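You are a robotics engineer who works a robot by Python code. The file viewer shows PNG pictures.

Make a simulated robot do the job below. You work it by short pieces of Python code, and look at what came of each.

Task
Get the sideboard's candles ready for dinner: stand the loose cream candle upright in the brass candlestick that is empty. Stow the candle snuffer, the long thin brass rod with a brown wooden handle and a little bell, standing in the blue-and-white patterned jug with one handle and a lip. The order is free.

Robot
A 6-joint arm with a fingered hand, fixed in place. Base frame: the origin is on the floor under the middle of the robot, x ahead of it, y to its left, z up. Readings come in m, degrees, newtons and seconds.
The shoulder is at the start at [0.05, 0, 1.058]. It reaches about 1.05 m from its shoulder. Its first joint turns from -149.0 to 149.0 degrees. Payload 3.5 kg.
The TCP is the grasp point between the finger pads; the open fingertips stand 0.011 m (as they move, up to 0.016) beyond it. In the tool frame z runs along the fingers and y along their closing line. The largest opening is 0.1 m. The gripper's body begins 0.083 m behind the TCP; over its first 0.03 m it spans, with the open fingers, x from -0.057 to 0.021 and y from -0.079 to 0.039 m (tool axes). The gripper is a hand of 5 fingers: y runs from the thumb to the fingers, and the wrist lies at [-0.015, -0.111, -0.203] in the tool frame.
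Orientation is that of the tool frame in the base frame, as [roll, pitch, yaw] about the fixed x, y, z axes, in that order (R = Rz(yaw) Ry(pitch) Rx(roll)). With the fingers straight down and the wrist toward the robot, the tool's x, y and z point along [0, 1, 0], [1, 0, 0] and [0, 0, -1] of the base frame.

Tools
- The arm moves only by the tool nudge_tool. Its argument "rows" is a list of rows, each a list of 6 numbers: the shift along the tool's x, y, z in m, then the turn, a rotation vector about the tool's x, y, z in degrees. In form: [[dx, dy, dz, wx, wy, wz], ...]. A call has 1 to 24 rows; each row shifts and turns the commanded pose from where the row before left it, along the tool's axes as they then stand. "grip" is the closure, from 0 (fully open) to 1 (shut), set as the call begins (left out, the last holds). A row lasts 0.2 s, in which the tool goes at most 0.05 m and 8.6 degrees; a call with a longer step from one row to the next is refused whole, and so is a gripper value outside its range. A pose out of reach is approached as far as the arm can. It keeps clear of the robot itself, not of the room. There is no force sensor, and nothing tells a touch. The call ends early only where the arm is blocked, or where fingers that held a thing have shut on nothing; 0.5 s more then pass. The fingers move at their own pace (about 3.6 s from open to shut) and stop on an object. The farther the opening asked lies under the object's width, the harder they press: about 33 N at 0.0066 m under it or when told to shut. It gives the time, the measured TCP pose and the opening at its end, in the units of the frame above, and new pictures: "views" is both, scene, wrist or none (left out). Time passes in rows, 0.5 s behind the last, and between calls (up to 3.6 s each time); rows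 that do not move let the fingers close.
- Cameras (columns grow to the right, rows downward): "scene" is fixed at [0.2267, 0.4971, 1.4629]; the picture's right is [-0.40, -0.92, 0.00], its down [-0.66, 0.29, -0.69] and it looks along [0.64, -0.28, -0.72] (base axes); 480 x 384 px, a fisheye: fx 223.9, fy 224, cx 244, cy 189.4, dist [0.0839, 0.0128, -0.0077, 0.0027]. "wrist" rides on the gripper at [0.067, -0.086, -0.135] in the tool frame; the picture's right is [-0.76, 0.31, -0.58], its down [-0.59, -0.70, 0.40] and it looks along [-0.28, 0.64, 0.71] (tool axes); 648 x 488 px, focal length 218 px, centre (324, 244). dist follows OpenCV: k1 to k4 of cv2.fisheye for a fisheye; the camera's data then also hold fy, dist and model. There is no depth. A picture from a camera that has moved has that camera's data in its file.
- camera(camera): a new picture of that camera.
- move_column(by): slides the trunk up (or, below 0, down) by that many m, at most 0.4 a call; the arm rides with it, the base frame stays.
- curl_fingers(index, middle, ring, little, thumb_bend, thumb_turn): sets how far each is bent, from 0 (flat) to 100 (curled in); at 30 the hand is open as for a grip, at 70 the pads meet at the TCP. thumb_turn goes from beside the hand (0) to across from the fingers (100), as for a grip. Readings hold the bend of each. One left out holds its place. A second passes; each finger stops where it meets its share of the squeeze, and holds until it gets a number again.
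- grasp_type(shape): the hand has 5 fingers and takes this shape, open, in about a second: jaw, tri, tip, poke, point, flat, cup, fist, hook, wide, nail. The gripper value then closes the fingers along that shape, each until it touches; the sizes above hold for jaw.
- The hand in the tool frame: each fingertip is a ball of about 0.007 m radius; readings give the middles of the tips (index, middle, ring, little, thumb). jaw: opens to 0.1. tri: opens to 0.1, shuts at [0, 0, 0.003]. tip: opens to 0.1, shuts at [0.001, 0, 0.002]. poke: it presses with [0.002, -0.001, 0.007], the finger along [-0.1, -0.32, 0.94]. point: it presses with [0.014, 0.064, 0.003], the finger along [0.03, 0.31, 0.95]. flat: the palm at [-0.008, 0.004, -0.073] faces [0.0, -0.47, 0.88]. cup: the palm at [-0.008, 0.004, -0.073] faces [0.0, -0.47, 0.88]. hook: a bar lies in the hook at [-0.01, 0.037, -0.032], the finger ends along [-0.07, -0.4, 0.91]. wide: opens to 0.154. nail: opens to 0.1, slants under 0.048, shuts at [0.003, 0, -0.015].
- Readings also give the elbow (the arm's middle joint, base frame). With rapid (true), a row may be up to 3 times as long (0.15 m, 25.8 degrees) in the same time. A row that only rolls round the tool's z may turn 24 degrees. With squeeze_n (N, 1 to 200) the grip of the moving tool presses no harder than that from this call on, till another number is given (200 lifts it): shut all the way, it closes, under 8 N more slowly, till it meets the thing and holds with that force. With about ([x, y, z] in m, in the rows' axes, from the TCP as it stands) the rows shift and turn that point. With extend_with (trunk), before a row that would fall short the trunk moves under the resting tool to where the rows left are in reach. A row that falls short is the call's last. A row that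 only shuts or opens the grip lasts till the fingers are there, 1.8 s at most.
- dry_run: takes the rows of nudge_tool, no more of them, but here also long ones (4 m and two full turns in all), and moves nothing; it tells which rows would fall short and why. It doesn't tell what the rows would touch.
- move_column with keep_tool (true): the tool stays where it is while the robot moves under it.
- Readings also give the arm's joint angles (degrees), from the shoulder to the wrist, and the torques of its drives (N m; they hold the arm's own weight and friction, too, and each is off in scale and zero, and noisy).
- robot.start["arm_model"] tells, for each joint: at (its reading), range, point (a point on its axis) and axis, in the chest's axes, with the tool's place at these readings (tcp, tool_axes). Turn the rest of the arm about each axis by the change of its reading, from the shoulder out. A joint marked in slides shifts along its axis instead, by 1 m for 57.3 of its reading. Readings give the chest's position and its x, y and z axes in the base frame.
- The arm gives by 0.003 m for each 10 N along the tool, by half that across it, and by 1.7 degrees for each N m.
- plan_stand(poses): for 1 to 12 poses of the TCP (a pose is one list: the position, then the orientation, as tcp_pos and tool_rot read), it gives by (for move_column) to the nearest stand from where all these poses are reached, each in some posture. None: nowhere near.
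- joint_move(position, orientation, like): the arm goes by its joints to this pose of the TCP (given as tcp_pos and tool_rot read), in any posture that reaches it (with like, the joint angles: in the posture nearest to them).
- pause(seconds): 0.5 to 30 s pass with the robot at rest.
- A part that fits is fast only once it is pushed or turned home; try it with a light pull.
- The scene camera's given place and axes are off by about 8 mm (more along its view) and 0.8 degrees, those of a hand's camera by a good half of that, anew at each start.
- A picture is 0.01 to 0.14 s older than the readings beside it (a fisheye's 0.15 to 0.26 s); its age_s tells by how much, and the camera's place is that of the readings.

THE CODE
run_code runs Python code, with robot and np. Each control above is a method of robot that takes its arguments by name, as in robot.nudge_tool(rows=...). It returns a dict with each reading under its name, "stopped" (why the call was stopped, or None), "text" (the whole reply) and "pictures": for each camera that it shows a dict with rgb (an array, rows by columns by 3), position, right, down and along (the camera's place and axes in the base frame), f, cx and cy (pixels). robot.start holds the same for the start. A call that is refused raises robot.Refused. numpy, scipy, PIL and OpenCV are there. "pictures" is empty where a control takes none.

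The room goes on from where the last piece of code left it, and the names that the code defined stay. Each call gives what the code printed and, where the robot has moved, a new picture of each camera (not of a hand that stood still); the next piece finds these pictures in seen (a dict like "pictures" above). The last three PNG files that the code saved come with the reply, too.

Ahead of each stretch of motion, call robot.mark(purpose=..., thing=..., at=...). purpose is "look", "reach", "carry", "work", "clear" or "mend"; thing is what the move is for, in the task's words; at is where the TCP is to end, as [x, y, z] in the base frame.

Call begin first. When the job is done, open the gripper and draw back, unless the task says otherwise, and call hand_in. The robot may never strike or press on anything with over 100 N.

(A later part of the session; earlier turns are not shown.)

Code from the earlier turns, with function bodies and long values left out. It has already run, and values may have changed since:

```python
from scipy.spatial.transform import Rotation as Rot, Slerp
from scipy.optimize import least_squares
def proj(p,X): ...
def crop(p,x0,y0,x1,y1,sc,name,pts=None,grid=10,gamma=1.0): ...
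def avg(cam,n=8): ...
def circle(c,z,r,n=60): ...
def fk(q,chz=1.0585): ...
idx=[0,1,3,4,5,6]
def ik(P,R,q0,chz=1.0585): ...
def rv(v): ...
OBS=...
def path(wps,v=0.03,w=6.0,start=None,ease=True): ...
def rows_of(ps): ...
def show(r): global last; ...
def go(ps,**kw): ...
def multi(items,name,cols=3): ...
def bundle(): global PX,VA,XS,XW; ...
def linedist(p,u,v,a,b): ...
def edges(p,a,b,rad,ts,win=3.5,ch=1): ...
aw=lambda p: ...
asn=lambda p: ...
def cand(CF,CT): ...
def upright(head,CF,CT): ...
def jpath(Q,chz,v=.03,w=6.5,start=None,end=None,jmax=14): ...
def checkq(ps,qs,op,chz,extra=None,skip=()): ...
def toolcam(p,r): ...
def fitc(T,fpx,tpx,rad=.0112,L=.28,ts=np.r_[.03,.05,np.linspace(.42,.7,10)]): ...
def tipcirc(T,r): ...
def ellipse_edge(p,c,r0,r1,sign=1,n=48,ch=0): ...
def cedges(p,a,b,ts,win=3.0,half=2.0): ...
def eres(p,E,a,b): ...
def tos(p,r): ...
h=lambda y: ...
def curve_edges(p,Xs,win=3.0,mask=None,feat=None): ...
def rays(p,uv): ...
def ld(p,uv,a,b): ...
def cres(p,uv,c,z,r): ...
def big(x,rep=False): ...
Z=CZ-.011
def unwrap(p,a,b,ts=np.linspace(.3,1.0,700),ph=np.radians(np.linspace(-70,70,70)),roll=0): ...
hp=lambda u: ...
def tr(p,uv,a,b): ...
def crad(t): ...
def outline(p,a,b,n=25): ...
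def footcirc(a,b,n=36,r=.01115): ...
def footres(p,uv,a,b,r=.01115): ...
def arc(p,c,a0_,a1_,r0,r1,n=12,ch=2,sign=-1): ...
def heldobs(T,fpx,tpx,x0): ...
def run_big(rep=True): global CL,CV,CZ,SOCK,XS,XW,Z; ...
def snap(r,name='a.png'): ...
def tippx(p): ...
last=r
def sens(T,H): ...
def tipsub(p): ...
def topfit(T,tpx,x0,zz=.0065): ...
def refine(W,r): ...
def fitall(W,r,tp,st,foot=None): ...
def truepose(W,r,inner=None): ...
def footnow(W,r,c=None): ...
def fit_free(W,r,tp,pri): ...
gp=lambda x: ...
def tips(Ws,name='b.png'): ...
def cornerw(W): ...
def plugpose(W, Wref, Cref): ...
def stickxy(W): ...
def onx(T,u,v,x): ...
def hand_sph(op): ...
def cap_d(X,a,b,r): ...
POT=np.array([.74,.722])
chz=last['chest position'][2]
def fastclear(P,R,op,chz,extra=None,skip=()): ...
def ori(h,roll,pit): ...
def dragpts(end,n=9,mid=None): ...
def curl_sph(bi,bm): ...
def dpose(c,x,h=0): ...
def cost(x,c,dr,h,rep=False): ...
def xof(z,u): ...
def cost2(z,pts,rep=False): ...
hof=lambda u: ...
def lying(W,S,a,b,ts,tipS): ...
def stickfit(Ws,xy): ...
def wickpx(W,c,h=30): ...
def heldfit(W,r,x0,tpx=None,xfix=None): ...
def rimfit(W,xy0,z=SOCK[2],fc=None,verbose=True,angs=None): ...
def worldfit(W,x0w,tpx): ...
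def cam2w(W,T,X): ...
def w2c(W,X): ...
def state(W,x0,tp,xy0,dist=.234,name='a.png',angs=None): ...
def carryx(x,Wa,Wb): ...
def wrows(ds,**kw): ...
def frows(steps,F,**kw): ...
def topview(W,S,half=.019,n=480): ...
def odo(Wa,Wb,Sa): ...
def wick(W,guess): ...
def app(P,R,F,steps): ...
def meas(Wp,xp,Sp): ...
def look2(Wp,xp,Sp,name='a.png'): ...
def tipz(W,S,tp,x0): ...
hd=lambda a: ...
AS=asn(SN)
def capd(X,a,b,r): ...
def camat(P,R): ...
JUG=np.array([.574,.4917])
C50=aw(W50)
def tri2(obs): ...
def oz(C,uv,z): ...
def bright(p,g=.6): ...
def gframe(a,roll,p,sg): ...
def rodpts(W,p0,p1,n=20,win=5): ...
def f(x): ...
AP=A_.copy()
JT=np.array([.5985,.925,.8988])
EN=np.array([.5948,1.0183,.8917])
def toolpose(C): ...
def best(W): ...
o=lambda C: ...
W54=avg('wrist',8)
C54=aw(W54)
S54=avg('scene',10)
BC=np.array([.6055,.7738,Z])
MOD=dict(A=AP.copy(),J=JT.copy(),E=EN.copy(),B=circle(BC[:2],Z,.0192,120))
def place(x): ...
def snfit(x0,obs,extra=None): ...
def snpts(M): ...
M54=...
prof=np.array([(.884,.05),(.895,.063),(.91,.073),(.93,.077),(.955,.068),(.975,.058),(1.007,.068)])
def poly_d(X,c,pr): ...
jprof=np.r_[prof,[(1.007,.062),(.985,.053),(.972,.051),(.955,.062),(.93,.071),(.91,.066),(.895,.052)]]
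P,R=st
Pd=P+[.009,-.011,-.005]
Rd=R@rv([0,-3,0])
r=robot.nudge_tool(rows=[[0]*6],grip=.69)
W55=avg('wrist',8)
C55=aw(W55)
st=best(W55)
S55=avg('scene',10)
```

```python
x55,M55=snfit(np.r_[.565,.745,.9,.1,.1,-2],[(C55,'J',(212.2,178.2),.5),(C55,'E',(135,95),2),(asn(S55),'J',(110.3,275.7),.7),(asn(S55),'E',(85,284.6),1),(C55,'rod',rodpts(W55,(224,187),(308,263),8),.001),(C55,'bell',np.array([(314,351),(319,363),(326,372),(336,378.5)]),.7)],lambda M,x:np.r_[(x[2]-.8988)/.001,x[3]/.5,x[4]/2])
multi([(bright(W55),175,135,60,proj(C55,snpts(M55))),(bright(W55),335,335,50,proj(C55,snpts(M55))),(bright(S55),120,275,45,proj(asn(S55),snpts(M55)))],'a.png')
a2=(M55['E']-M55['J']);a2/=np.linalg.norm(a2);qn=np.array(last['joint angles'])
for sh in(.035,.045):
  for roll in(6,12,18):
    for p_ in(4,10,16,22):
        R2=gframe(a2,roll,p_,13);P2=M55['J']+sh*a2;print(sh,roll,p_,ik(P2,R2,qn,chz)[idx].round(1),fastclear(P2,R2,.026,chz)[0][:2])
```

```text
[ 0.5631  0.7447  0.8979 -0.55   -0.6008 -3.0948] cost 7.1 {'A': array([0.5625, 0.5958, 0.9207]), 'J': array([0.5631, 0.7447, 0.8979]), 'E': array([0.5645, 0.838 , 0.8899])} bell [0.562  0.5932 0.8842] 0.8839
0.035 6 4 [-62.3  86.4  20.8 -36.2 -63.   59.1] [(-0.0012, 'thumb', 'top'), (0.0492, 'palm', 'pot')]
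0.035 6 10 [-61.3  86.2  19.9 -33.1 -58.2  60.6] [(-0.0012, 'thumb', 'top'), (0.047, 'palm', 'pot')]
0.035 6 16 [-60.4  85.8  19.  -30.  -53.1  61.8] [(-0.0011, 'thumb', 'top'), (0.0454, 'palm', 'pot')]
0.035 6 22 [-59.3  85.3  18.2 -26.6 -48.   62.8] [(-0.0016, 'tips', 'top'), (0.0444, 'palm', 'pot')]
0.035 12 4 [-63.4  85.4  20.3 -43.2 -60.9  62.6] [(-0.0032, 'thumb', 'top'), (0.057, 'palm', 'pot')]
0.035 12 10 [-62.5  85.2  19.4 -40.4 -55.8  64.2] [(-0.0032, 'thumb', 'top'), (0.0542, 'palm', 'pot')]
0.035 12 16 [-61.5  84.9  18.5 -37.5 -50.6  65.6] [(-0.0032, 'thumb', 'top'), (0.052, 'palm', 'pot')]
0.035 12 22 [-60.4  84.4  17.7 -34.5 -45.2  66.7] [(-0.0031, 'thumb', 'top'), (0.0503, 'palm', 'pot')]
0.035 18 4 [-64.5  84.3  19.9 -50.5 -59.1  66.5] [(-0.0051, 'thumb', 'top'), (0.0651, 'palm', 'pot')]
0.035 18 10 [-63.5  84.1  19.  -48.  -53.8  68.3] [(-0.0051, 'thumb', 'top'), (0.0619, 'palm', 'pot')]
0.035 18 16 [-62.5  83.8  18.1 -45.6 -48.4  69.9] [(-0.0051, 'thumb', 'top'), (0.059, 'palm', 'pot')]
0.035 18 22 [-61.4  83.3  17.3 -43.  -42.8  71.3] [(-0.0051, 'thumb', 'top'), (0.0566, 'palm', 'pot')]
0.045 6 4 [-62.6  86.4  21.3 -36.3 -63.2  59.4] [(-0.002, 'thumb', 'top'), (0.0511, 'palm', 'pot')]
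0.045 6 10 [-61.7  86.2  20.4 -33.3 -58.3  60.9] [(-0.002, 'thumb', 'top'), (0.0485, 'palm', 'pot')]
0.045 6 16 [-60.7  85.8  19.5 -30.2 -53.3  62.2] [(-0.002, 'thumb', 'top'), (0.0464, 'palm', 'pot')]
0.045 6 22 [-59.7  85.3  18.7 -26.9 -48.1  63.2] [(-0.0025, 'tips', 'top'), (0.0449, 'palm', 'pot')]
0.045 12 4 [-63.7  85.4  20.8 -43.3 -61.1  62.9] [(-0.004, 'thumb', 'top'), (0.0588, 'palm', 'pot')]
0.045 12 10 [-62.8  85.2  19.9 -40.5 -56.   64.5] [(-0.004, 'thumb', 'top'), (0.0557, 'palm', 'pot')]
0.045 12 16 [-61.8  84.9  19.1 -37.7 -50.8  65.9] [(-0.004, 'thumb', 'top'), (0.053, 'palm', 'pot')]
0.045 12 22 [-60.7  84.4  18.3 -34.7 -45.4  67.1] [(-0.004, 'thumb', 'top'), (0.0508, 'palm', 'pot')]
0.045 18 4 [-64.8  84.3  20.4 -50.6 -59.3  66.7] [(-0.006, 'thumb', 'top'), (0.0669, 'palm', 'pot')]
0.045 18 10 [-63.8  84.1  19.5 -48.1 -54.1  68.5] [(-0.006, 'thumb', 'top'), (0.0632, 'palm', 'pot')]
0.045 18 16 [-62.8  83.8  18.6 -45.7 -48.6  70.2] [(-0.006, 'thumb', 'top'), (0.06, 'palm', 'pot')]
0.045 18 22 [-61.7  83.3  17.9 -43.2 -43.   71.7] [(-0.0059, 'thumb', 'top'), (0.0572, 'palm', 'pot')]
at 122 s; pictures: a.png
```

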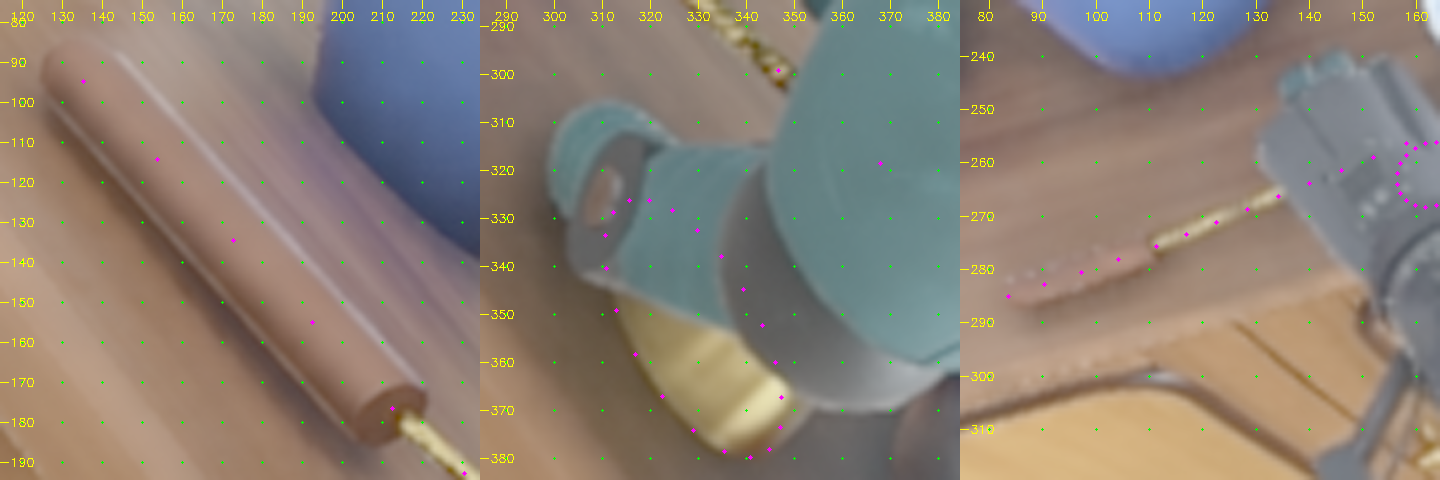

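```python
hs_=np.array([0,.008,.016,.023,.029,.034,.038]);rs_=np.array([.0192,.0183,.0163,.0137,.0105,.0065,.002])
bax=(MOD['A']-BC)/(MOD['A']-BC)[2]
MOD['S']=np.vstack([circle((BC+h*bax)[:2],Z+h,r_,17)[:-1] for h,r_ in zip(hs_,rs_)]);M55=place(x55)
R2=gframe(a2,8,19,13);P2=M55['J']+.038*a2;P2[2]=.8975;print(P2,ik(P2,R2,qn,chz).round(1))
H={k:(v-P2)@R2 for k,v in M55.items()}
FLO=.889
def final(H,ld_,lean,spin,gap=0.):
    ax=H['E']-H['A'];ax/=np.linalg.norm(ax);m=H['B'].mean(0)-H['A'];m-=ax*(ax@m);m/=np.linalg.norm(m)
    U=np.cos(np.radians(lean))*np.array([0,0,1.])+np.sin(np.radians(lean))*hd(ld_);Mw=-hd(ld_);Mw=Mw-U*(U@Mw);Mw/=np.linalg.norm(Mw);Mw=rv(U*spin)@Mw
    R=np.c_[U,Mw,np.cross(U,Mw)]@np.array([ax,m,np.cross(ax,m)])
    S=H['S']@R.T;P=np.r_[JUG-(R@H['A'])[:2],FLO-S[:,2].min()]-.04*hd(ld_)
    rod=np.vstack([np.c_[np.linspace(H['A'],H['J'],60)@R.T,np.full(60,.0022)]])
    for i in range(120):
        if (poly_d(P+rod[:,:3],JUG,jprof)-rod[:,3]).min()<=gap+.001 and i>10: break
        P=P+.001*hd(ld_)
    return P,R
for ld_ in(180,225,270,315,0,45,90,135):
  for spin in(-90,-45,0,45,90):
    P,R=final(H,ld_,16,spin);c,L,q5=fastclear(P,R,.04,chz)
    if .485<L<.8 and q5<100 and c[0][0]>.002: print(ld_,spin,P.round(3),round(L,3),round(q5),(P+R@[-.015,-.111,-.203]).round(2),c[:2],((P+R@H['A'])[:2]-JUG).round(3))
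```

```text
[0.5636 0.7826 0.8975] [-60.3  85.5   0.   18.6 -30.8 -49.9  63.5]
180 45 [0.494 0.492 1.08 ] 0.579 82 [0.33 0.46 0.92] [(0.0161, 'fing', 'jug'), (0.0754, 'palm', 'top')] [-0.027  0.   ]
180 90 [0.495 0.491 1.087] 0.521 57 [0.41 0.32 0.95] [(0.0094, 'palm', 'jug'), (0.0566, 'wrist', 'top')] [-0.027  0.   ]
225 0 [0.518 0.436 1.078] 0.559 82 [0.34 0.43 0.93] [(0.0258, 'fing', 'jug'), (0.073, 'palm', 'top')] [-0.019 -0.019]
225 45 [0.518 0.435 1.08 ] 0.527 66 [0.43 0.3  0.92] [(0.0161, 'fing', 'jug'), (0.0379, 'wrist', 'top')] [-0.019 -0.019]
225 90 [0.518 0.435 1.087] 0.618 86 [0.58 0.26 0.95] [(0.0094, 'palm', 'jug'), (0.0157, 'wrist', 'top')] [-0.019 -0.019]
270 -45 [0.573 0.412 1.08 ] 0.548 71 [0.37 0.41 0.97] [(0.0341, 'palm', 'jug'), (0.0749, 'wrist', 'top')] [ 0.    -0.028]
270 0 [0.574 0.412 1.078] 0.538 59 [0.46 0.28 0.93] [(0.0193, 'wrist', 'top'), (0.0258, 'fing', 'jug')] [ 0.    -0.027]
315 -90 [0.63  0.435 1.087] 0.566 58 [0.41 0.42 1.01] [(0.0047, 'palm', 'jug'), (0.0808, 'wrist', 'top')] [ 0.02 -0.02]
315 -45 [0.63  0.435 1.08 ] 0.555 42 [0.49 0.29 0.97] [(0.0318, 'wrist', 'top'), (0.0341, 'palm', 'jug')] [ 0.02 -0.02]
0 -90 [0.654 0.491 1.087] 0.576 26 [0.51 0.32 1.01] [(0.0047, 'palm', 'jug'), (0.0808, 'wrist', 'top')] [0.028 0.   ]
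45 -90 [0.631 0.548 1.087] 0.693 62 [0.65 0.33 1.01] [(0.0047, 'palm', 'jug'), (0.0403, 'wrist', 'lamp')] [0.02 0.02]
135 90 [0.518 0.547 1.087] 0.599 72 [0.34 0.49 0.95] [(0.0073, 'palm', 'jug'), (0.0854, 'wrist', 'top')] [-0.019  0.019]
at 122 s; pictures: none, as the robot has not moved
```

```python
P,R=st;sl=Slerp([0,1],Rot.from_matrix([R,R2]))
ps=path([([.5625,.665,.914],sl(.25).as_matrix()),([.562,.745,.916],sl(.8).as_matrix()),(P2-.012*R2[:,2],R2)],v=.025,w=6,start=st)
OBS['snuf']=lambda X:np.minimum.reduce([capd(X,M55['A'],M55['J'],.0022),capd(X,M55['J'],M55['E'],.008),capd(X,M55['B'].mean(0),M55['B'].mean(0)+[0,0,.017],.018)])
for p_,r_ in ps: print(p_.round(3),ik(p_,r_,qn,chz)[idx].round(1),fastclear(p_,r_,.03,chz)[0][:3])
del OBS['snuf']
robot.mark(purpose="reach",thing="candle snuffer",at=P2.round(4).tolist())
r=go(ps);print(r['fingertips'])
W56=avg('wrist',8);C56=aw(W56);st=best(W56);S56=avg('scene',10)
def cylpts(C,A,B,r_,n=8):
    ax=(B-A)/np.linalg.norm(B-A);nn=np.cross(A-C['position'],ax);nn/=np.linalg.norm(nn);u=np.cross(nn,ax)
    return proj(C,np.array([A+(B-A)*t+sg*nn*r_ for t in np.linspace(0,1,n) for sg in(-1,1)]+[X+r_*(np.cos(k)*u+np.sin(k)*nn) for k in np.linspace(0,6.28,12) for X in(A,B)]))
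crop(W56,230,220,450,440,5,'a.png',np.r_[proj(C56,snpts(M55)),cylpts(C56,M55['J'],M55['E'],.0078)],10,.7)
```

```text
[0.569 0.629 0.91 ] [-59.   79.1   9.9 -72.6 -38.4  75.5] [(0.0032, 'thumb', 'snuf'), (0.0033, 'thumb', 'top'), (0.0178, 'palm', 'jug')]
[0.566 0.64  0.911] [-59.4  80.   10.4 -68.6 -39.3  73.5] [(0.0055, 'thumb', 'top'), (0.0116, 'thumb', 'snuf'), (0.0259, 'palm', 'jug')]
[0.563 0.661 0.914] [-59.9  81.6  11.4 -61.1 -41.2  70.3] [(0.0092, 'thumb', 'top'), (0.0103, 'thumb', 'snuf'), (0.0426, 'palm', 'jug')]
[0.562 0.683 0.915] [-60.1  82.9  12.7 -54.1 -43.   67.6] [(0.0095, 'thumb', 'snuf'), (0.0115, 'thumb', 'top'), (0.059, 'palm', 'jug')]
[0.562 0.704 0.915] [-60.2  84.1  13.9 -47.5 -45.   65.5] [(0.01, 'thumb', 'snuf'), (0.0136, 'thumb', 'top'), (0.0688, 'fing', 'pot')]
[0.562 0.726 0.916] [-60.3  85.1  15.2 -41.6 -46.9  64.1] [(0.0117, 'thumb', 'snuf'), (0.0155, 'thumb', 'top'), (0.0587, 'palm', 'pot')]
[0.562 0.748 0.916] [-60.3  85.9  16.5 -36.6 -48.6  63.2] [(0.0086, 'thumb', 'snuf'), (0.017, 'thumb', 'top'), (0.0506, 'palm', 'pot')]
[0.563 0.769 0.912] [-60.3  86.3  17.7 -32.4 -50.   62.9] [(0.0084, 'thumb', 'snuf'), (0.0145, 'thumb', 'top'), (0.0458, 'palm', 'pot')]
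[0.563 0.78  0.909] [-60.3  86.3  18.4 -30.4 -50.5  62.9] [(0.0079, 'thumb', 'snuf'), (0.0122, 'thumb', 'top'), (0.0445, 'palm', 'pot')]
{'stopped': None, 't': 123.7, 'tcp_pos': [0.5642, 0.7808, 0.9106], 'tool_rot': [173.0, -12.2, 104.2], 'opening': 0.0302, 'bend': [58.0, 58.0, 58.0, 57.0, 58.0, 100.0], 'joint angles': [-60.1, 86.6, 0.0, 18.3, -30.4, -50.7, 62.8], 'joint torques': [-0.05, 23.6, -0.06, -1.7, -0.58, 0.8, -0.17], 'chest position': [-0.0017, 0.002, 1.1407]}
[[0.0057, 0.0218, 0.0042], [-0.0105, 0.0222, 0.0035], [-0.0284, 0.0223, -0.0006], [-0.0435, 0.0249, -0.0107], [-0.0004, -0.024, 0.0032]]
readings [0.5642 0.7808 0.9106] camera [0.5646 0.7817 0.9101] fk [0.5649 0.7774 0.9133]
at 124 s; pictures: scene, wrist, a.png
```

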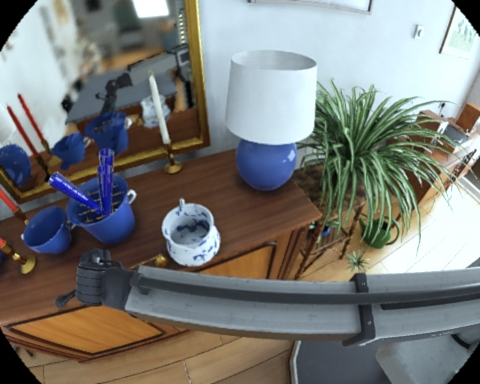

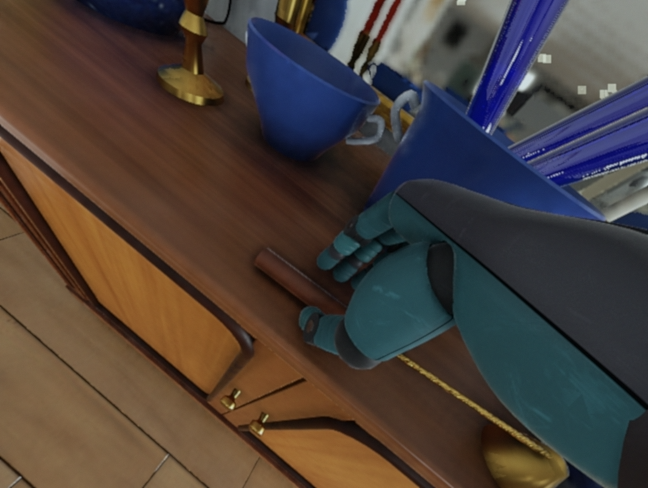

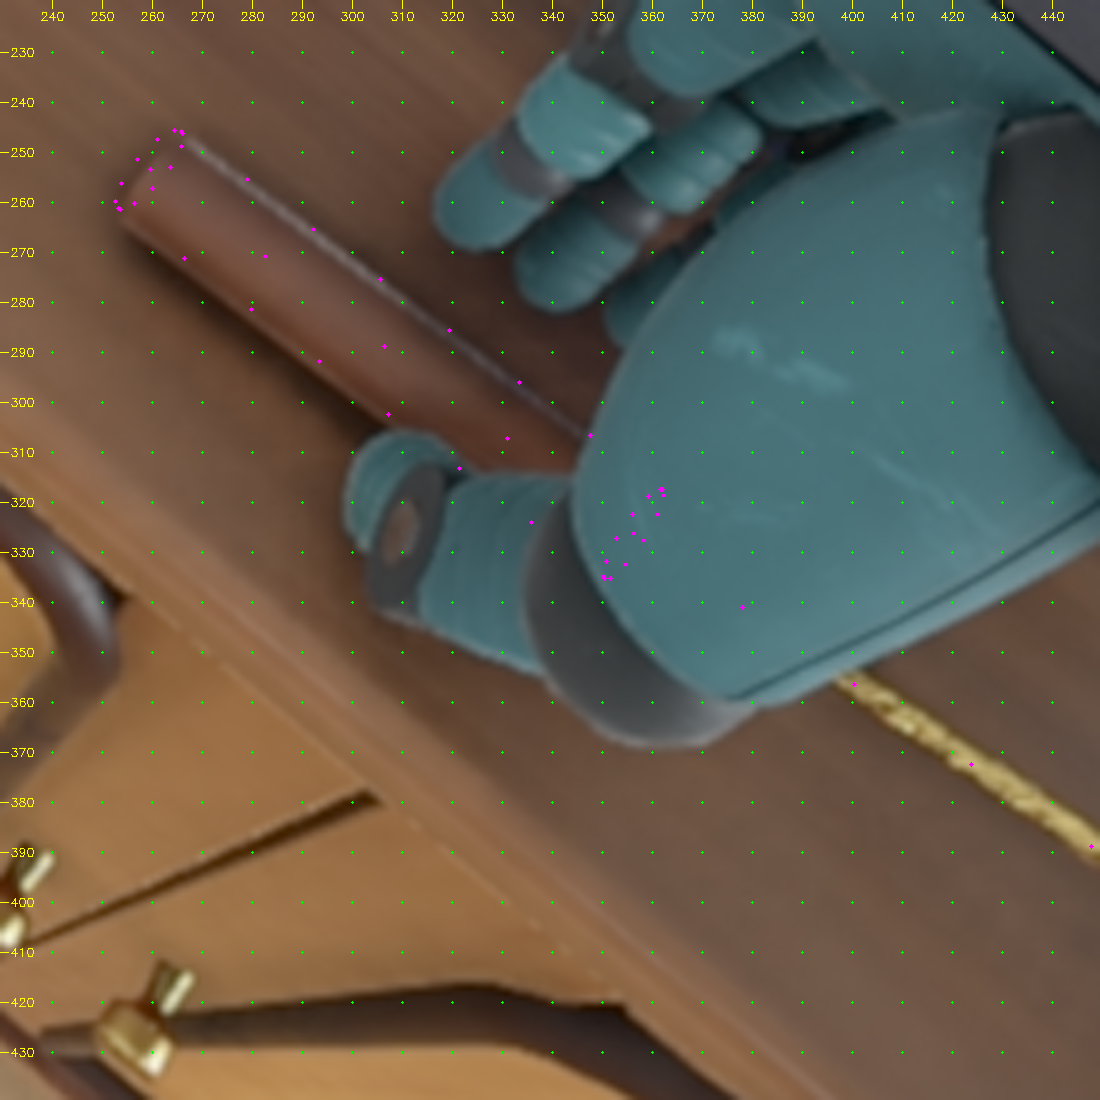

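```python
P2=np.array([.5627,.7822,.8968])
r=go(path([(P2,st[1])],v=.008,start=st))
r=robot.nudge_tool(rows=[[0]*6],grip=1.0,squeeze_n=14);show(r);print(r['fingertips'])
W57=avg('wrist',8);C57=aw(W57);st=best(W57)
crop(W57,230,210,590,488,4,'a.png',np.r_[proj(C57,snpts(M55)),cylpts(C57,M55['J'],M55['E'],.0078)],10,.7)
```

```text
{'stopped': None, 't': 124.4, 'tcp_pos': [0.5605, 0.7803, 0.8998], 'tool_rot': [173.0, -12.3, 104.3], 'opening': 0.0309, 'bend': [58.0, 58.0, 58.0, 57.0, 58.0, 100.0], 'joint angles': [-60.2, 85.7, 0.0, 18.3, -30.7, -49.9, 63.4], 'joint torques': [0.25, 16.72, -0.06, -0.01, -0.21, -0.04, -0.28], 'chest position': [-0.0027, 0.0004, 1.1401]}
{'stopped': None, 't': 126.3, 'tcp_pos': [0.5622, 0.7806, 0.8984], 'tool_rot': [172.8, -12.1, 104.3], 'opening': 0.0117, 'bend': [67.0, 69.0, 70.0, 70.0, 63.0, 100.0], 'joint angles': [-60.3, 85.6, 0.0, 18.3, -31.0, -49.8, 63.5], 'joint torques': [-0.19, 17.21, -0.43, -2.07, -0.08, -0.16, -0.19], 'chest position': [-0.0024, 0.0008, 1.1399]}
[[0.0053, 0.0127, 0.003], [-0.0109, 0.0079, 0.0045], [-0.0268, 0.0052, -0.0001], [-0.0434, 0.0085, -0.0123], [0.0001, -0.0155, 0.0016]]
readings [0.5622 0.7806 0.8984] camera [0.5627 0.7807 0.8978] fk [0.5622 0.7782 0.8997]
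at 126 s; pictures: scene, wrist, a.png
```

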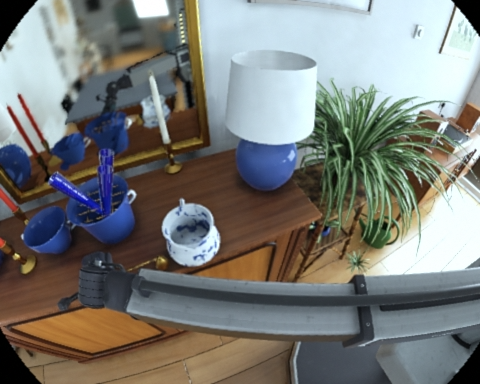

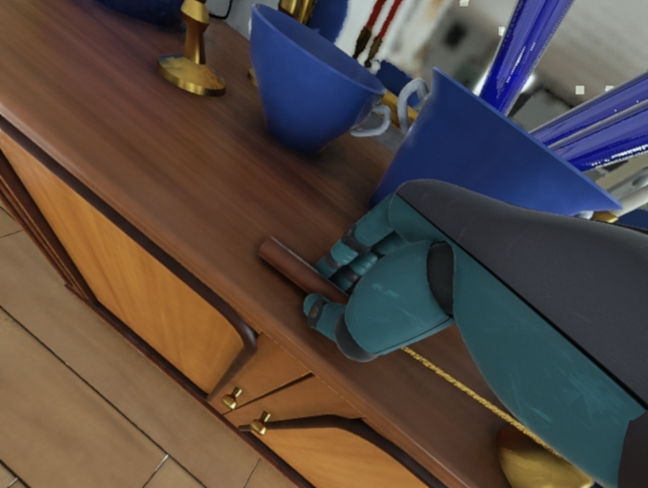

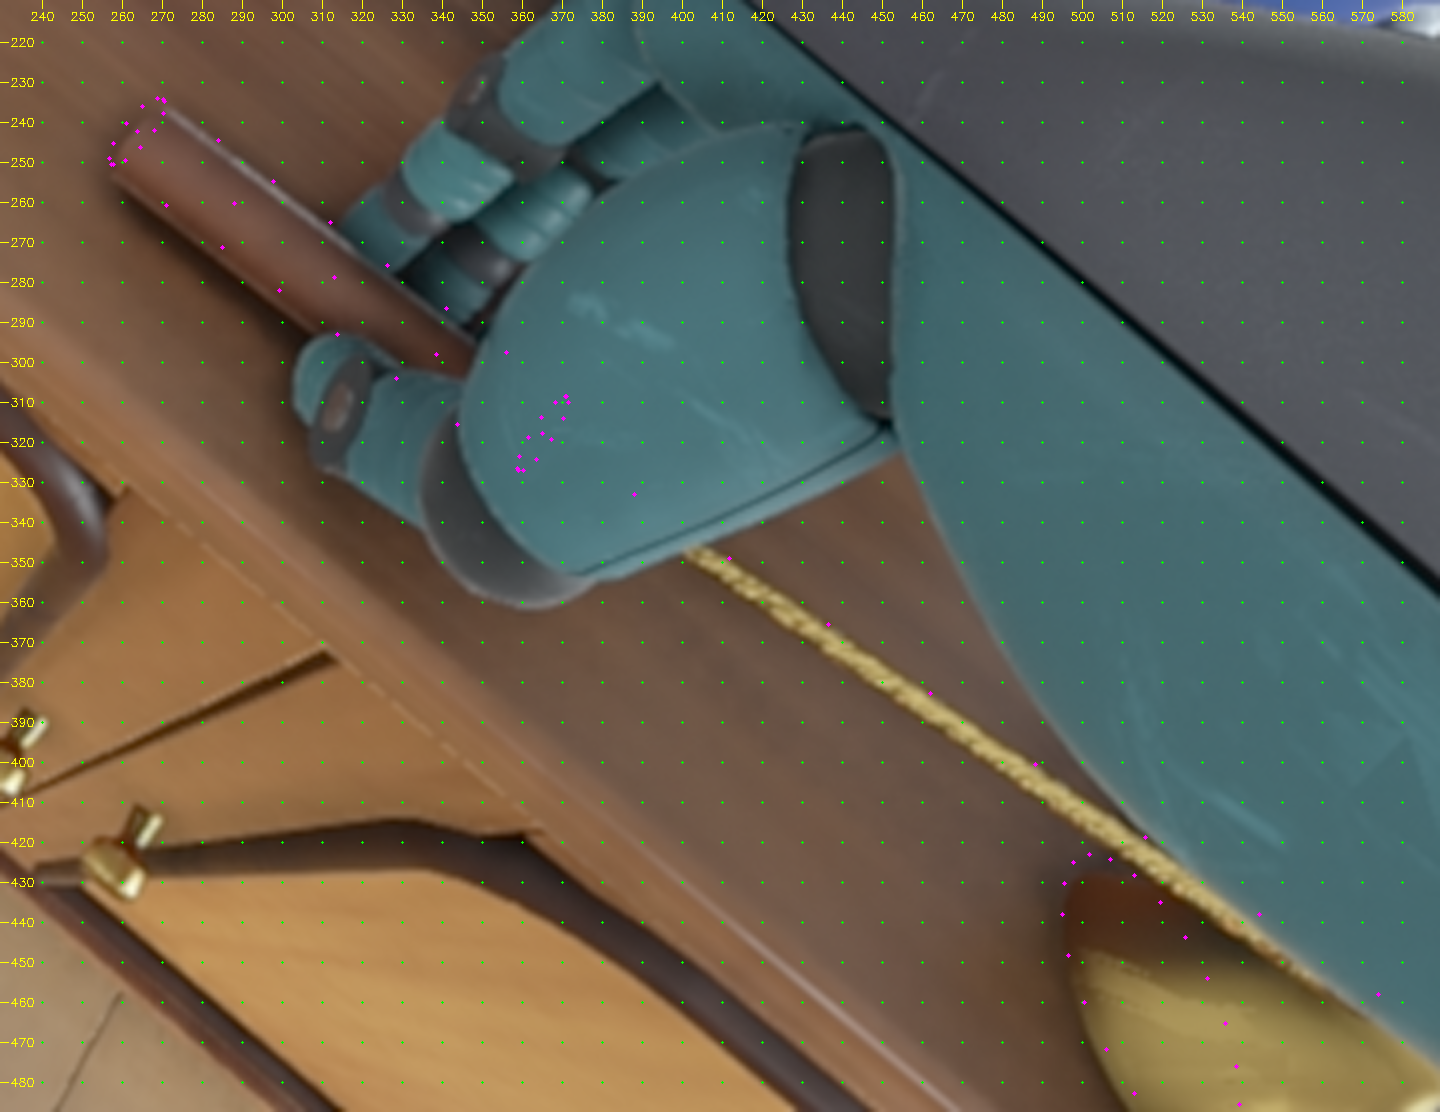

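```python
P,R=st
robot.mark(purpose="carry",thing="candle snuffer",at=[0.60,0.42,1.08])
r=go(path([(P+[0,.002,.036],rv([6,0,0])@R)],v=.013,w=3,start=st));print(r['fingertips'])
W58=avg('wrist',8);C58=aw(W58);st58=best(W58);S58=avg('scene',10)
H={k:(v-P)@R for k,v in M55.items()};Mh=lambda H,st:{k:v@st[1].T+st[0] for k,v in H.items()}
M=Mh(H,st58)
crop(W58,230,210,590,488,4,'a.png',np.r_[proj(C58,snpts(M)),cylpts(C58,M['J'],M['E'],.0078)],10,.7)
```

```text
{'stopped': None, 't': 127.7, 'tcp_pos': [0.5621, 0.7834, 0.9331], 'tool_rot': [171.6, -17.7, 104.3], 'opening': 0.0085, 'bend': [66.0, 69.0, 71.0, 71.0, 64.0, 100.0], 'joint angles': [-59.8, 87.4, 0.0, 17.5, -29.3, -47.0, 65.4], 'joint torques': [-0.02, 23.94, -0.59, -0.73, -0.58, 0.83, -0.14], 'chest position': [-0.0006, 0.0029, 1.1386]}
[[0.0053, 0.0127, 0.003], [-0.0096, 0.0085, 0.0034], [-0.0273, 0.0049, -0.0001], [-0.0434, 0.0085, -0.0123], [0.0007, -0.015, 0.0027]]
readings [0.5621 0.7834 0.9331] camera [0.5632 0.7822 0.9322] fk [0.5624 0.7807 0.9347]
at 128 s; pictures: scene, wrist, a.png
```

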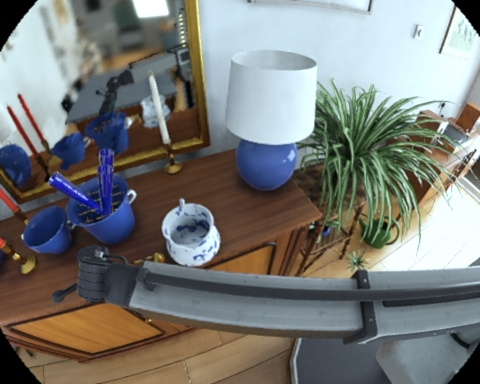

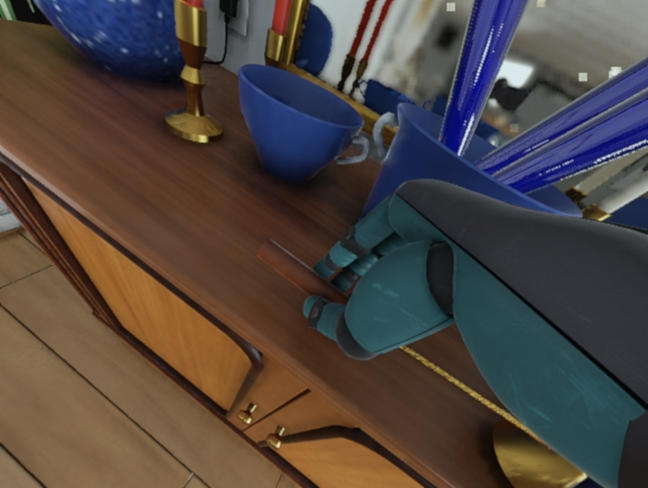

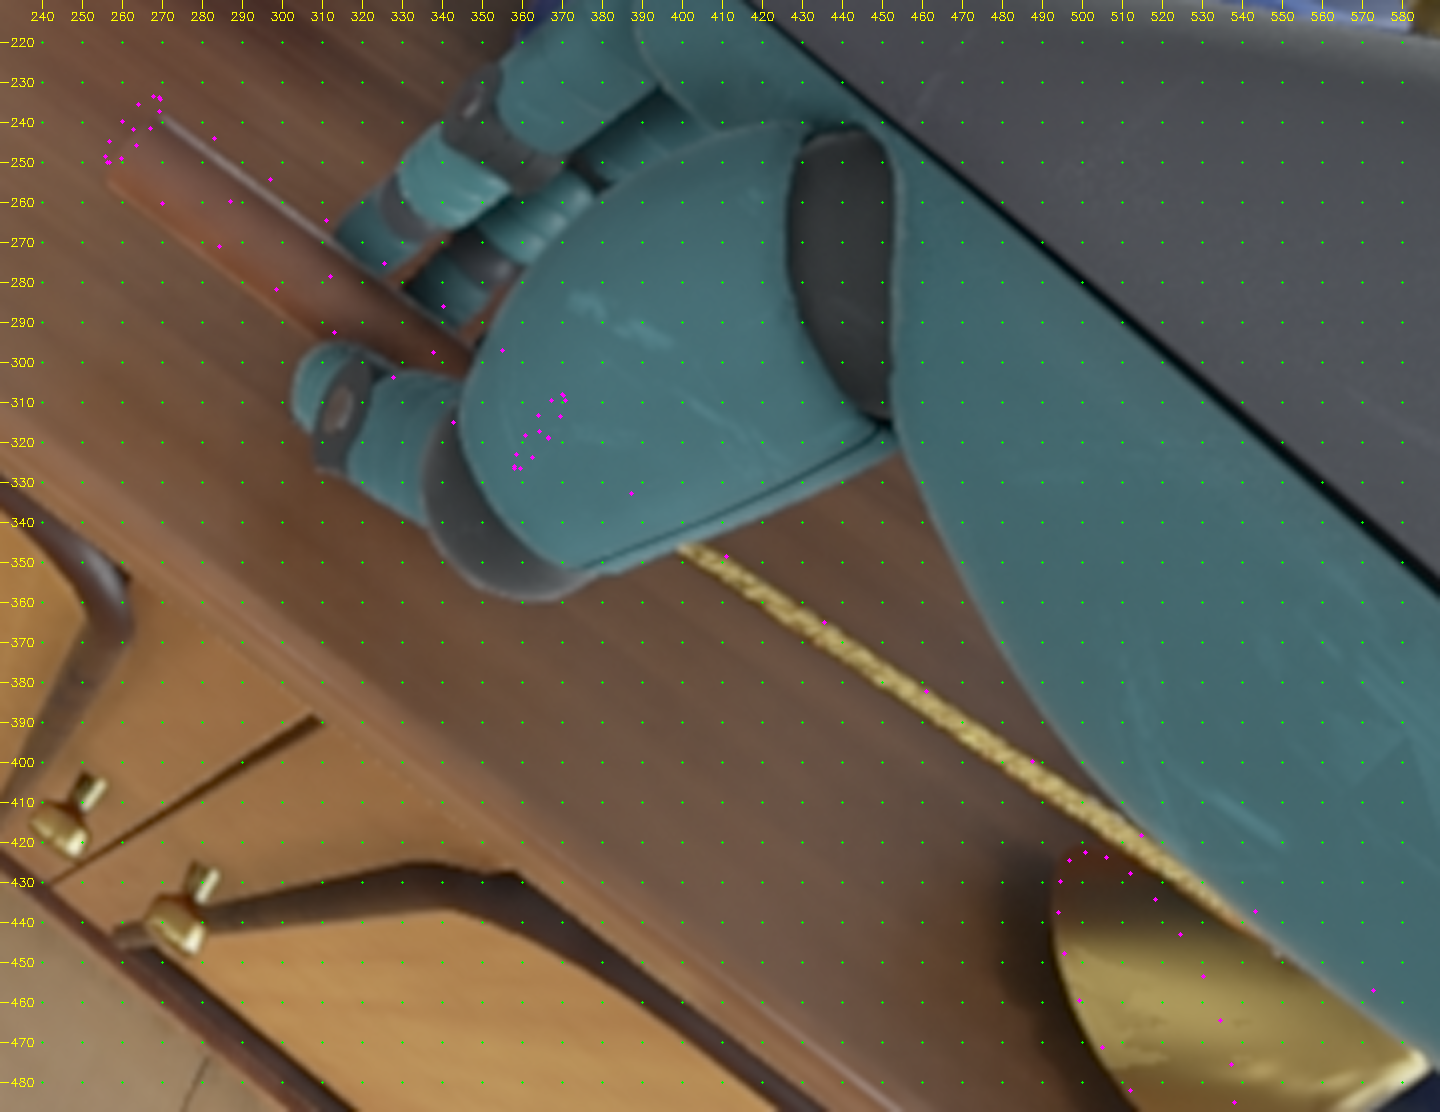

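```python
def snx(H): return {'snuf':np.vstack([np.c_[H['S'],np.zeros(len(H['S']))],np.c_[np.linspace(H['A'],H['J'],40),np.full(40,.0022)],np.c_[np.linspace(H['J'],H['E'],8),np.full(8,.008)]])}
qn=np.array(last['joint angles']);qa=ik(*st58,qn,chz)
for ld_,sp in((245,-10),(255,-10),(265,-10),(265,-20)):
    PFn,RFn=final(H,ld_,18,sp);print(ld_,sp,PFn.round(3),ik(PFn,RFn,[-45,70,0,2,0,60,70],chz).round(1),fastclear(PFn,RFn,.04,chz)[0][:3])
LD=255;PFn,RFn=final(H,LD,18,-10)
_,RU=final(H,LD,2,-10);bc=H['S'].mean(0)
PU=np.r_[JUG,1.05]-RU@bc;qU=ik(PU,RU,[-45,85,0,2,0,25,70],chz);print(PU,qU.round(1))
Rm1=rv([24,0,0])@st58[1];Pm1=np.array([.562,.618,.975])-Rm1@bc;qm1=ik(Pm1,Rm1,qa,chz);print(qm1.round(1))
Rm2=rv([55,0,0])@st58[1];Pm2=np.array([.565,.585,1.07])-Rm2@bc;qm2=ik(Pm2,Rm2,qa,chz);print(qm2.round(1))
```

```text
245 -10 [0.538 0.418 1.074] [-51.2  66.6   0.    3.6  41.4  74.   63.8] [(0.0254, 'tips', 'jug'), (0.0597, 'wrist', 'top'), (0.1679, 'fing', 'shade')]
255 -10 [0.551 0.413 1.074] [-46.6  66.    0.    2.9  31.5  66.4  75.5] [(0.0254, 'tips', 'jug'), (0.0509, 'wrist', 'top'), (0.1542, 'fing', 'shade')]
265 -10 [0.565 0.41  1.074] [-41.7  66.    0.    2.8  19.2  60.7  89.3] [(0.0254, 'tips', 'jug'), (0.0431, 'wrist', 'top'), (0.1403, 'fing', 'shade')]
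265 -20 [0.565 0.41  1.074] [-45.8  67.    0.    2.9  33.1  63.   76. ] [(0.0271, 'tips', 'jug'), (0.0517, 'wrist', 'top'), (0.144, 'fing', 'shade')]
[0.5647 0.4711 1.2344] [-48.   87.6   0.    1.4  43.3  39.2  45.3]
[-57.4  92.6   0.   14.7 -22.5 -32.4  72.5]
[-50.5  99.2   0.    8.9  -1.4 -13.2  70.2]
at 128 s; pictures: none, as the robot has not moved
```

```python
LD=263;PFn,RFn=final(H,LD,18,-8)
_,RU=final(H,LD,3,-8);PU=np.r_[JUG,1.045]-RU@bc;qU=ik(PU,RU,[-45,85,0,2,0,25,70],chz);print(PU,qU.round(1),fastclear(PFn,RFn,.04,chz)[0][:3])
Q=[qa,qm1,[-51,99,0,9,-3,-13,70],[-46.5,96,0,3.5,18,14,63],qU]
ps,qs=jpath(Q,chz,v=.032,w=6.5,jmax=12)
for (p_,r_),q in zip(ps,qs):
    print(p_.round(3),(p_+r_@bc).round(3),q[idx].round(0),fastclear(p_,r_,.015,chz,snx(H))[0][:3])
print(len(ps),robot.dry_run(rows=rows_of(ps)[:24])['text'])
```

```text
[0.5678 0.4666 1.229 ] [-43.6  86.7   0.    1.1  24.9  32.5  67.6] [(0.0251, 'tips', 'jug'), (0.0447, 'wrist', 'top'), (0.1421, 'fing', 'shade')]
[0.563 0.783 0.933] [0.56  0.597 0.922] [-60.  87.  18. -30. -47.  66.] [(0.0152, 'snuf', 'top'), (0.0157, 'snuf', 'jug'), (0.0414, 'palm', 'pot')]
[0.563 0.785 0.942] [0.561 0.6   0.925] [-60.  88.  17. -29. -46.  66.] [(0.0175, 'snuf', 'jug'), (0.0178, 'snuf', 'top'), (0.0396, 'palm', 'pot')]
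[0.564 0.788 0.963] [0.561 0.604 0.933] [-59.  89.  17. -28. -44.  68.] [(0.0215, 'snuf', 'jug'), (0.0242, 'snuf', 'top'), (0.0355, 'palm', 'pot')]
[0.564 0.79  0.993] [0.56  0.61  0.944] [-59.  90.  16. -27. -40.  70.] [(0.0281, 'snuf', 'jug'), (0.0311, 'palm', 'pot'), (0.0343, 'snuf', 'top')]
[0.565 0.789 1.023] [0.561 0.615 0.957] [-58.  91.  16. -25. -37.  72.] [(0.0352, 'snuf', 'jug'), (0.0359, 'fing', 'pot'), (0.046, 'snuf', 'top')]
[0.564 0.784 1.054] [0.562 0.618 0.971] [-58.  92.  15. -23. -33.  72.] [(0.0424, 'fing', 'pot'), (0.0432, 'snuf', 'jug'), (0.0594, 'snuf', 'top')]
[0.564 0.777 1.083] [0.564 0.617 0.987] [-57.  94.  14. -21. -30.  72.] [(0.0379, 'palm', 'pot'), (0.0477, 'snuf', 'jug'), (0.0747, 'snuf', 'top')]
[0.565 0.766 1.111] [0.565 0.615 1.004] [-56.  95.  13. -18. -27.  72.] [(0.0271, 'palm', 'pot'), (0.0424, 'snuf', 'jug'), (0.091, 'snuf', 'top')]
[0.565 0.753 1.139] [0.567 0.61  1.021] [-55.  96.  13. -16. -25.  72.] [(0.0191, 'palm', 'pot'), (0.0396, 'snuf', 'jug'), (0.1074, 'snuf', 'top')]
[0.566 0.739 1.166] [0.567 0.605 1.037] [-54.  97.  12. -13. -22.  72.] [(0.0215, 'palm', 'pot'), (0.0397, 'snuf', 'jug'), (0.1234, 'snuf', 'top')]
[0.566 0.721 1.191] [0.568 0.599 1.051] [-53.  98.  11.  -9. -19.  71.] [(0.0235, 'fing', 'pot'), (0.0423, 'snuf', 'jug'), (0.1382, 'snuf', 'top')]
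[0.565 0.701 1.214] [0.567 0.592 1.064] [-52.  99.  10.  -6. -16.  70.] [(0.0245, 'tips', 'pot'), (0.0462, 'snuf', 'jug'), (0.1511, 'snuf', 'top')]
[0.562 0.678 1.233] [0.565 0.585 1.072] [-51.  99.   8.  -1. -11.  70.] [(0.037, 'tips', 'pot'), (0.0501, 'snuf', 'jug'), (0.1605, 'snuf', 'top')]
[0.558 0.653 1.249] [0.563 0.577 1.079] [-49.  99.   7.   4.  -5.  68.] [(0.0538, 'snuf', 'jug'), (0.0539, 'tips', 'pot'), (0.1686, 'snuf', 'top')]
[0.555 0.626 1.262] [0.562 0.568 1.086] [-49.  98.   6.   9.   1.  66.] [(0.0579, 'snuf', 'jug'), (0.0728, 'tips', 'pot'), (0.1767, 'snuf', 'top')]
[0.554 0.598 1.273] [0.563 0.557 1.092] [-48.  97.   5.  13.   6.  64.] [(0.0625, 'snuf', 'jug'), (0.0921, 'tips', 'pot'), (0.1844, 'snuf', 'top')]
[0.554 0.568 1.281] [0.565 0.544 1.097] [-47.  96.   4.  17.  12.  63.] [(0.0678, 'snuf', 'jug'), (0.1115, 'tips', 'pot'), (0.1911, 'snuf', 'top')]
[0.557 0.538 1.282] [0.569 0.53  1.097] [-46.  95.   3.  20.  18.  63.] [(0.0696, 'snuf', 'jug'), (0.1291, 'tips', 'pot'), (0.1929, 'snuf', 'top')]
[0.561 0.511 1.27 ] [0.571 0.516 1.084] [-45.  93.   2.  22.  23.  64.] [(0.0603, 'snuf', 'jug'), (0.1413, 'tips', 'pot'), (0.1815, 'snuf', 'top')]
[0.565 0.488 1.251] [0.573 0.504 1.066] [-44.  90.   2.  24.  28.  66.] [(0.0489, 'snuf', 'jug'), (0.1472, 'snuf', 'pot'), (0.1641, 'snuf', 'top')]
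[0.567 0.473 1.236] [0.574 0.495 1.051] [-44.  88.   1.  25.  31.  67.] [(0.0439, 'snuf', 'jug'), (0.1501, 'snuf', 'pot'), (0.1505, 'snuf', 'top')]
[0.568 0.467 1.229] [0.574 0.492 1.045] [-44.  87.   1.  25.  33.  68.] [(0.0431, 'snuf', 'jug'), (0.1445, 'snuf', 'top'), (0.1471, 'palm', 'shade')]
22 would fall short: row 14, 15, 16 (row 14: the arm can't take that pose from this posture; short by 0.007 m and 1.0 degrees; another posture of the arm reaches the last pose; with extend_with the robot looks for a place from which the rows are in reach)
fingertips at the last pose, as now bent (base frame): [[0.58, 0.46, 1.235], [0.582, 0.468, 1.219], [0.583, 0.471, 1.202], [0.587, 0.464, 1.184], [0.556, 0.473, 1.225]]
at 128 s; pictures: scene, wrist
```

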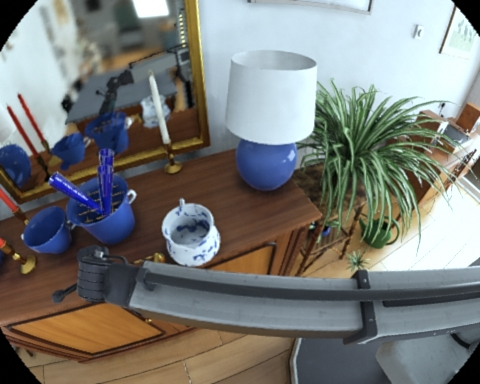

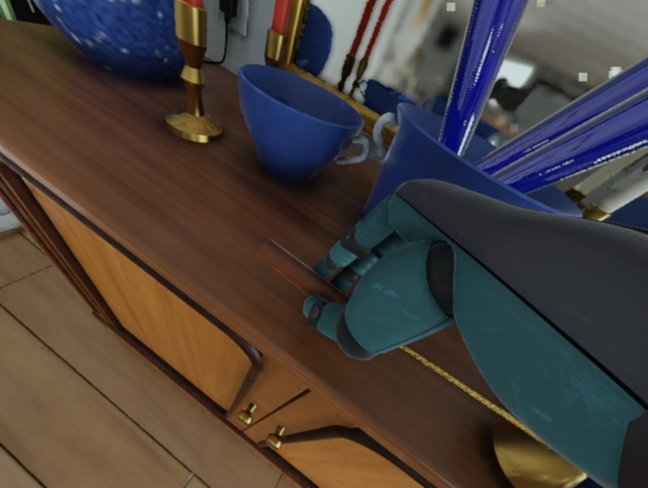

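```python
t1=tri2([(C50,(358,19)),(AS,(55,180)),(C54,(393,58))]);t2=tri2([(C50,(546,50)),(AS,(106,153)),(C54,(494,124))]);print(t1,t2)
OBS['tube']=lambda X:np.minimum(capd(X,[*POT,.98],t1[0],.025),capd(X,[*POT,.98],t2[0],.025))
good=[]
for dq5 in(0,1.5,3,-1.5):
  for q4m in(0,4):
    Q=[qa,qm1,[-51.5,98.5,0,8.6,-3+q4m,-14+dq5,70-q4m],[-46.5,94.5,0,3.3,18,14+dq5,63],qU]
    ps,qs=jpath(Q,chz,v=.032,w=6.5,jmax=12)
    tx=robot.dry_run(rows=rows_of(ps)[:24])['text']
    cl=sorted(sum([fastclear(p_,r_,.015,chz,snx(H))[0] for p_,r_ in ps[3:]],[]))
    print(dq5,q4m,len(ps),sorted([round(q[5],1) for q in qs],key=abs)[:2],tx[:60],cl[0],[c for c in cl if c[2]=='tube'][0])
    if 'every row' in tx: good.append((ps,qs))
```

```text
(array([0.737 , 0.7997, 1.1348]), [array([-1.2,  4.4]), array([-1.8,  0.3]), array([2.9, 2.5])]) (array([0.7414, 0.6455, 1.1508]), [array([ 19.7, -27.3]), array([-1.1,  3.8]), array([-5.2,  8.6])])
0 0 21 [np.float64(-3.1), np.float64(3.2)] would fall short: row 14 (row 14: the arm can't take that po (0.0244, 'palm', 'pot') (0.1095, 'palm', 'tube')
0 4 21 [np.float64(-3.0), np.float64(3.2)] would fall short: row 14, 15, 16, 17 (row 14: the arm can't  (0.0259, 'palm', 'pot') (0.1093, 'palm', 'tube')
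1.5 0 21 [np.float64(-1.6), np.float64(4.7)] would fall short: row 14 (row 14: the arm can't take that po (0.0248, 'palm', 'pot') (0.1096, 'palm', 'tube')
1.5 4 21 [np.float64(-1.6), np.float64(4.6)] would fall short: row 14, 15, 16 (row 14: the arm can't take (0.0263, 'palm', 'pot') (0.1094, 'palm', 'tube')
3 0 21 [np.float64(-0.1), np.float64(6.2)] would fall short: row 13 (row 13: the arm can't take that po (0.0255, 'palm', 'pot') (0.1097, 'palm', 'tube')
3 4 21 [np.float64(-0.1), np.float64(6.1)] every row is in reach
fingertips at the last pose, as now be (0.027, 'palm', 'pot') (0.1095, 'palm', 'tube')
-1.5 0 21 [np.float64(1.8), np.float64(-4.4)] would fall short: row 14 (row 14: the arm can't take that po (0.0242, 'palm', 'pot') (0.1093, 'palm', 'tube')
-1.5 4 21 [np.float64(1.8), np.float64(-4.4)] would fall short: row 14 (row 14: the arm can't take that po (0.0258, 'palm', 'pot') (0.1091, 'palm', 'tube')
at 128 s; pictures: scene, wrist
```

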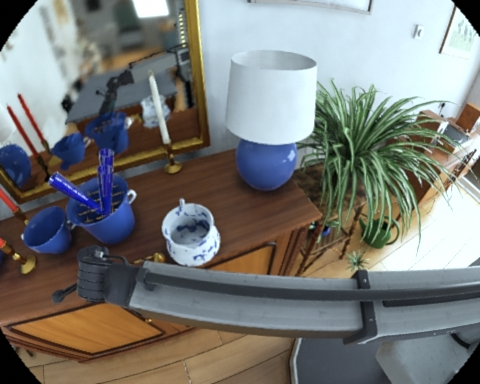

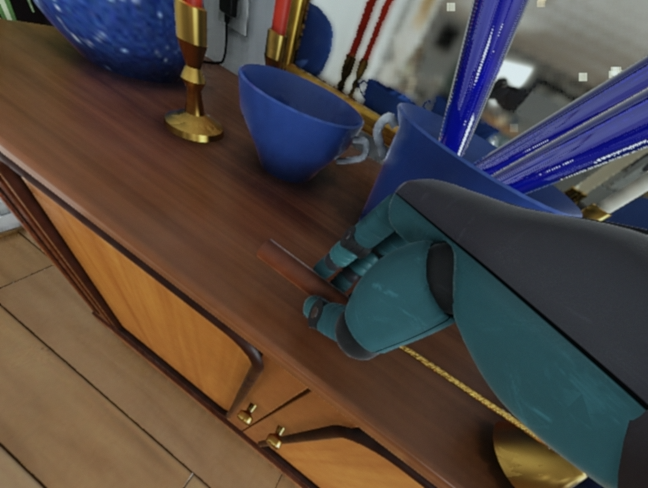

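```python
ps0,qs0=good[0];wv=np.array([-.015,-.111,-.203])
def bump(ps,qs,e):
    i0=int(np.argmin([abs(q[5]) for q in qs]));q=qs[i0].copy();q2=q.copy();q2[5]+=1;q3=q.copy();q3[4]+=1
    R0=fk(q,chz)[1];a5=Rot.from_matrix(fk(q2,chz)[1]@R0.T).as_rotvec();a4=Rot.from_matrix(fk(q3,chz)[1]@R0.T).as_rotvec();ax=np.cross(a4,a5);ax/=np.linalg.norm(ax)
    out=[]
    for i,(p_,r_) in enumerate(ps):
        w=np.interp(i,[0,i0-3,i0+3,len(ps)-1],[0,1,1,0]);Rn=rv(ax*e*w)@r_;out.append((p_+r_@wv-Rn@wv,Rn))
    return out
for e in np.arange(-1.5,1.6,.25):
    print(round(e,2),robot.dry_run(rows=rows_of(bump(ps0,qs0,e)))['text'][:130].replace('\n',' '))
```

```text
-1.5 would fall short: row 13, 14, 15, 16, 17, 18, 19, 20 (row 13: the arm can't take that pose from this posture; short by 0.006 m and
-1.25 would fall short: row 13, 14, 15, 16, 17, 18, 19, 20 (row 13: the arm can't take that pose from this posture; short by 0.006 m and
-1.0 would fall short: row 13, 14, 15, 16, 17, 18, 19, 20 (row 13: the arm can't take that pose from this posture; short by 0.006 m and
-0.75 would fall short: row 13, 14, 15, 16, 17, 18, 19, 20 (row 13: the arm can't take that pose from this posture; short by 0.007 m and
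-0.5 would fall short: row 13, 14, 15, 16, 17, 18, 19 (row 13: the arm can't take that pose from this posture; short by 0.005 m and 1.0
-0.25 would fall short: row 13, 14, 15, 16 (row 13: the arm can't take that pose from this posture; short by 0.005 m and 1.0 degrees; an
0.0 every row is in reach fingertips at the last pose, as now bent (base frame): [[0.58, 0.46, 1.235], [0.582, 0.467, 1.22], [0.583, 0
0.25 every row is in reach fingertips at the last pose, as now bent (base frame): [[0.58, 0.46, 1.235], [0.582, 0.467, 1.22], [0.583, 0
0.5 every row is in reach fingertips at the last pose, as now bent (base frame): [[0.58, 0.46, 1.235], [0.582, 0.468, 1.22], [0.583, 0
0.75 every row is in reach fingertips at the last pose, as now bent (base frame): [[0.58, 0.46, 1.235], [0.582, 0.468, 1.22], [0.583, 0
1.0 every row is in reach fingertips at the last pose, as now bent (base frame): [[0.58, 0.46, 1.235], [0.582, 0.467, 1.22], [0.583, 0
1.25 would fall short: row 14, 15 (row 14: the arm can't take that pose from this posture; short by 0.027 m and 6.0 degrees; another po
1.5 would fall short: row 13, 14, 15, 16, 17, 18, 20 (row 13: the arm can't take that pose from this posture; short by 0.005 m and 1.0
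at 128 s; pictures: scene, wrist
```

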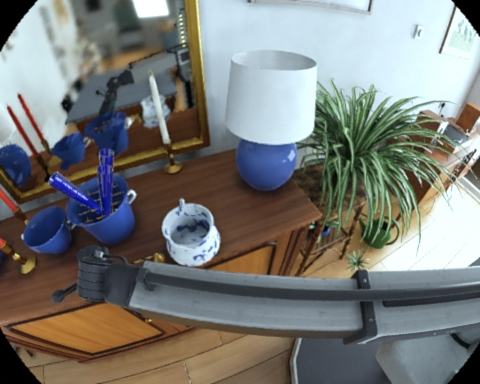

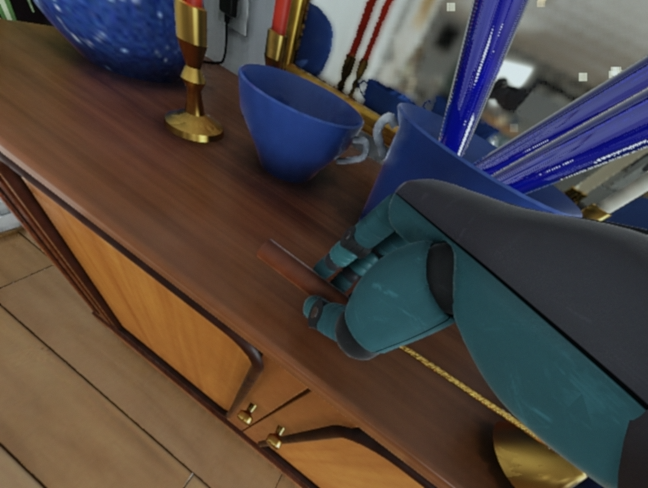

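```python
robot.mark(purpose="carry",thing="candle snuffer",at=PFn.round(4).tolist())
r=go(bump(ps0,qs0,.5));print(r['fingertips'])
def snlook():
    W=avg('wrist',8);C=aw(W);st=best(W);S=avg('scene',10);M=Mh(H,st);J=np.r_[circle(JUG,1.007,.067,40),circle(JUG,.972,.051,30)]
    crop(W,230,200,648,488,3,'a.png',np.r_[proj(C,snpts(M)),cylpts(C,M['J'],M['E'],.0078),proj(C,J)],20,.7)
    crop(S,125,95,260,280,6,'b.png',proj(asn(S),np.r_[snpts(M),J[:40]]),10,.9)
    return W,S,st
W59,S59,st59=snlook()
```

```text
{'stopped': None, 't': 132.2, 'tcp_pos': [0.5691, 0.4645, 1.2275], 'tool_rot': [25.7, -63.4, -138.2], 'opening': 0.0086, 'bend': [66.0, 69.0, 71.0, 71.0, 64.0, 100.0], 'joint angles': [-43.1, 86.5, 0.0, 1.0, 23.7, 32.5, 69.1], 'joint torques': [-0.81, 16.48, -0.05, -1.59, -0.31, 1.1, -0.26], 'chest position': [-0.0009, 0.0016, 1.1411]}
[[0.006, 0.0124, 0.0036], [-0.0119, 0.0085, 0.0038], [-0.0273, 0.0049, -0.0001], [-0.0434, 0.0085, -0.0123], [0.0002, -0.0154, 0.0028]]
readings [0.5691 0.4645 1.2275] camera [0.5683 0.4646 1.2258] fk [0.5695 0.4628 1.2279]
at 132 s; pictures: scene, wrist, a.png, b.png
```

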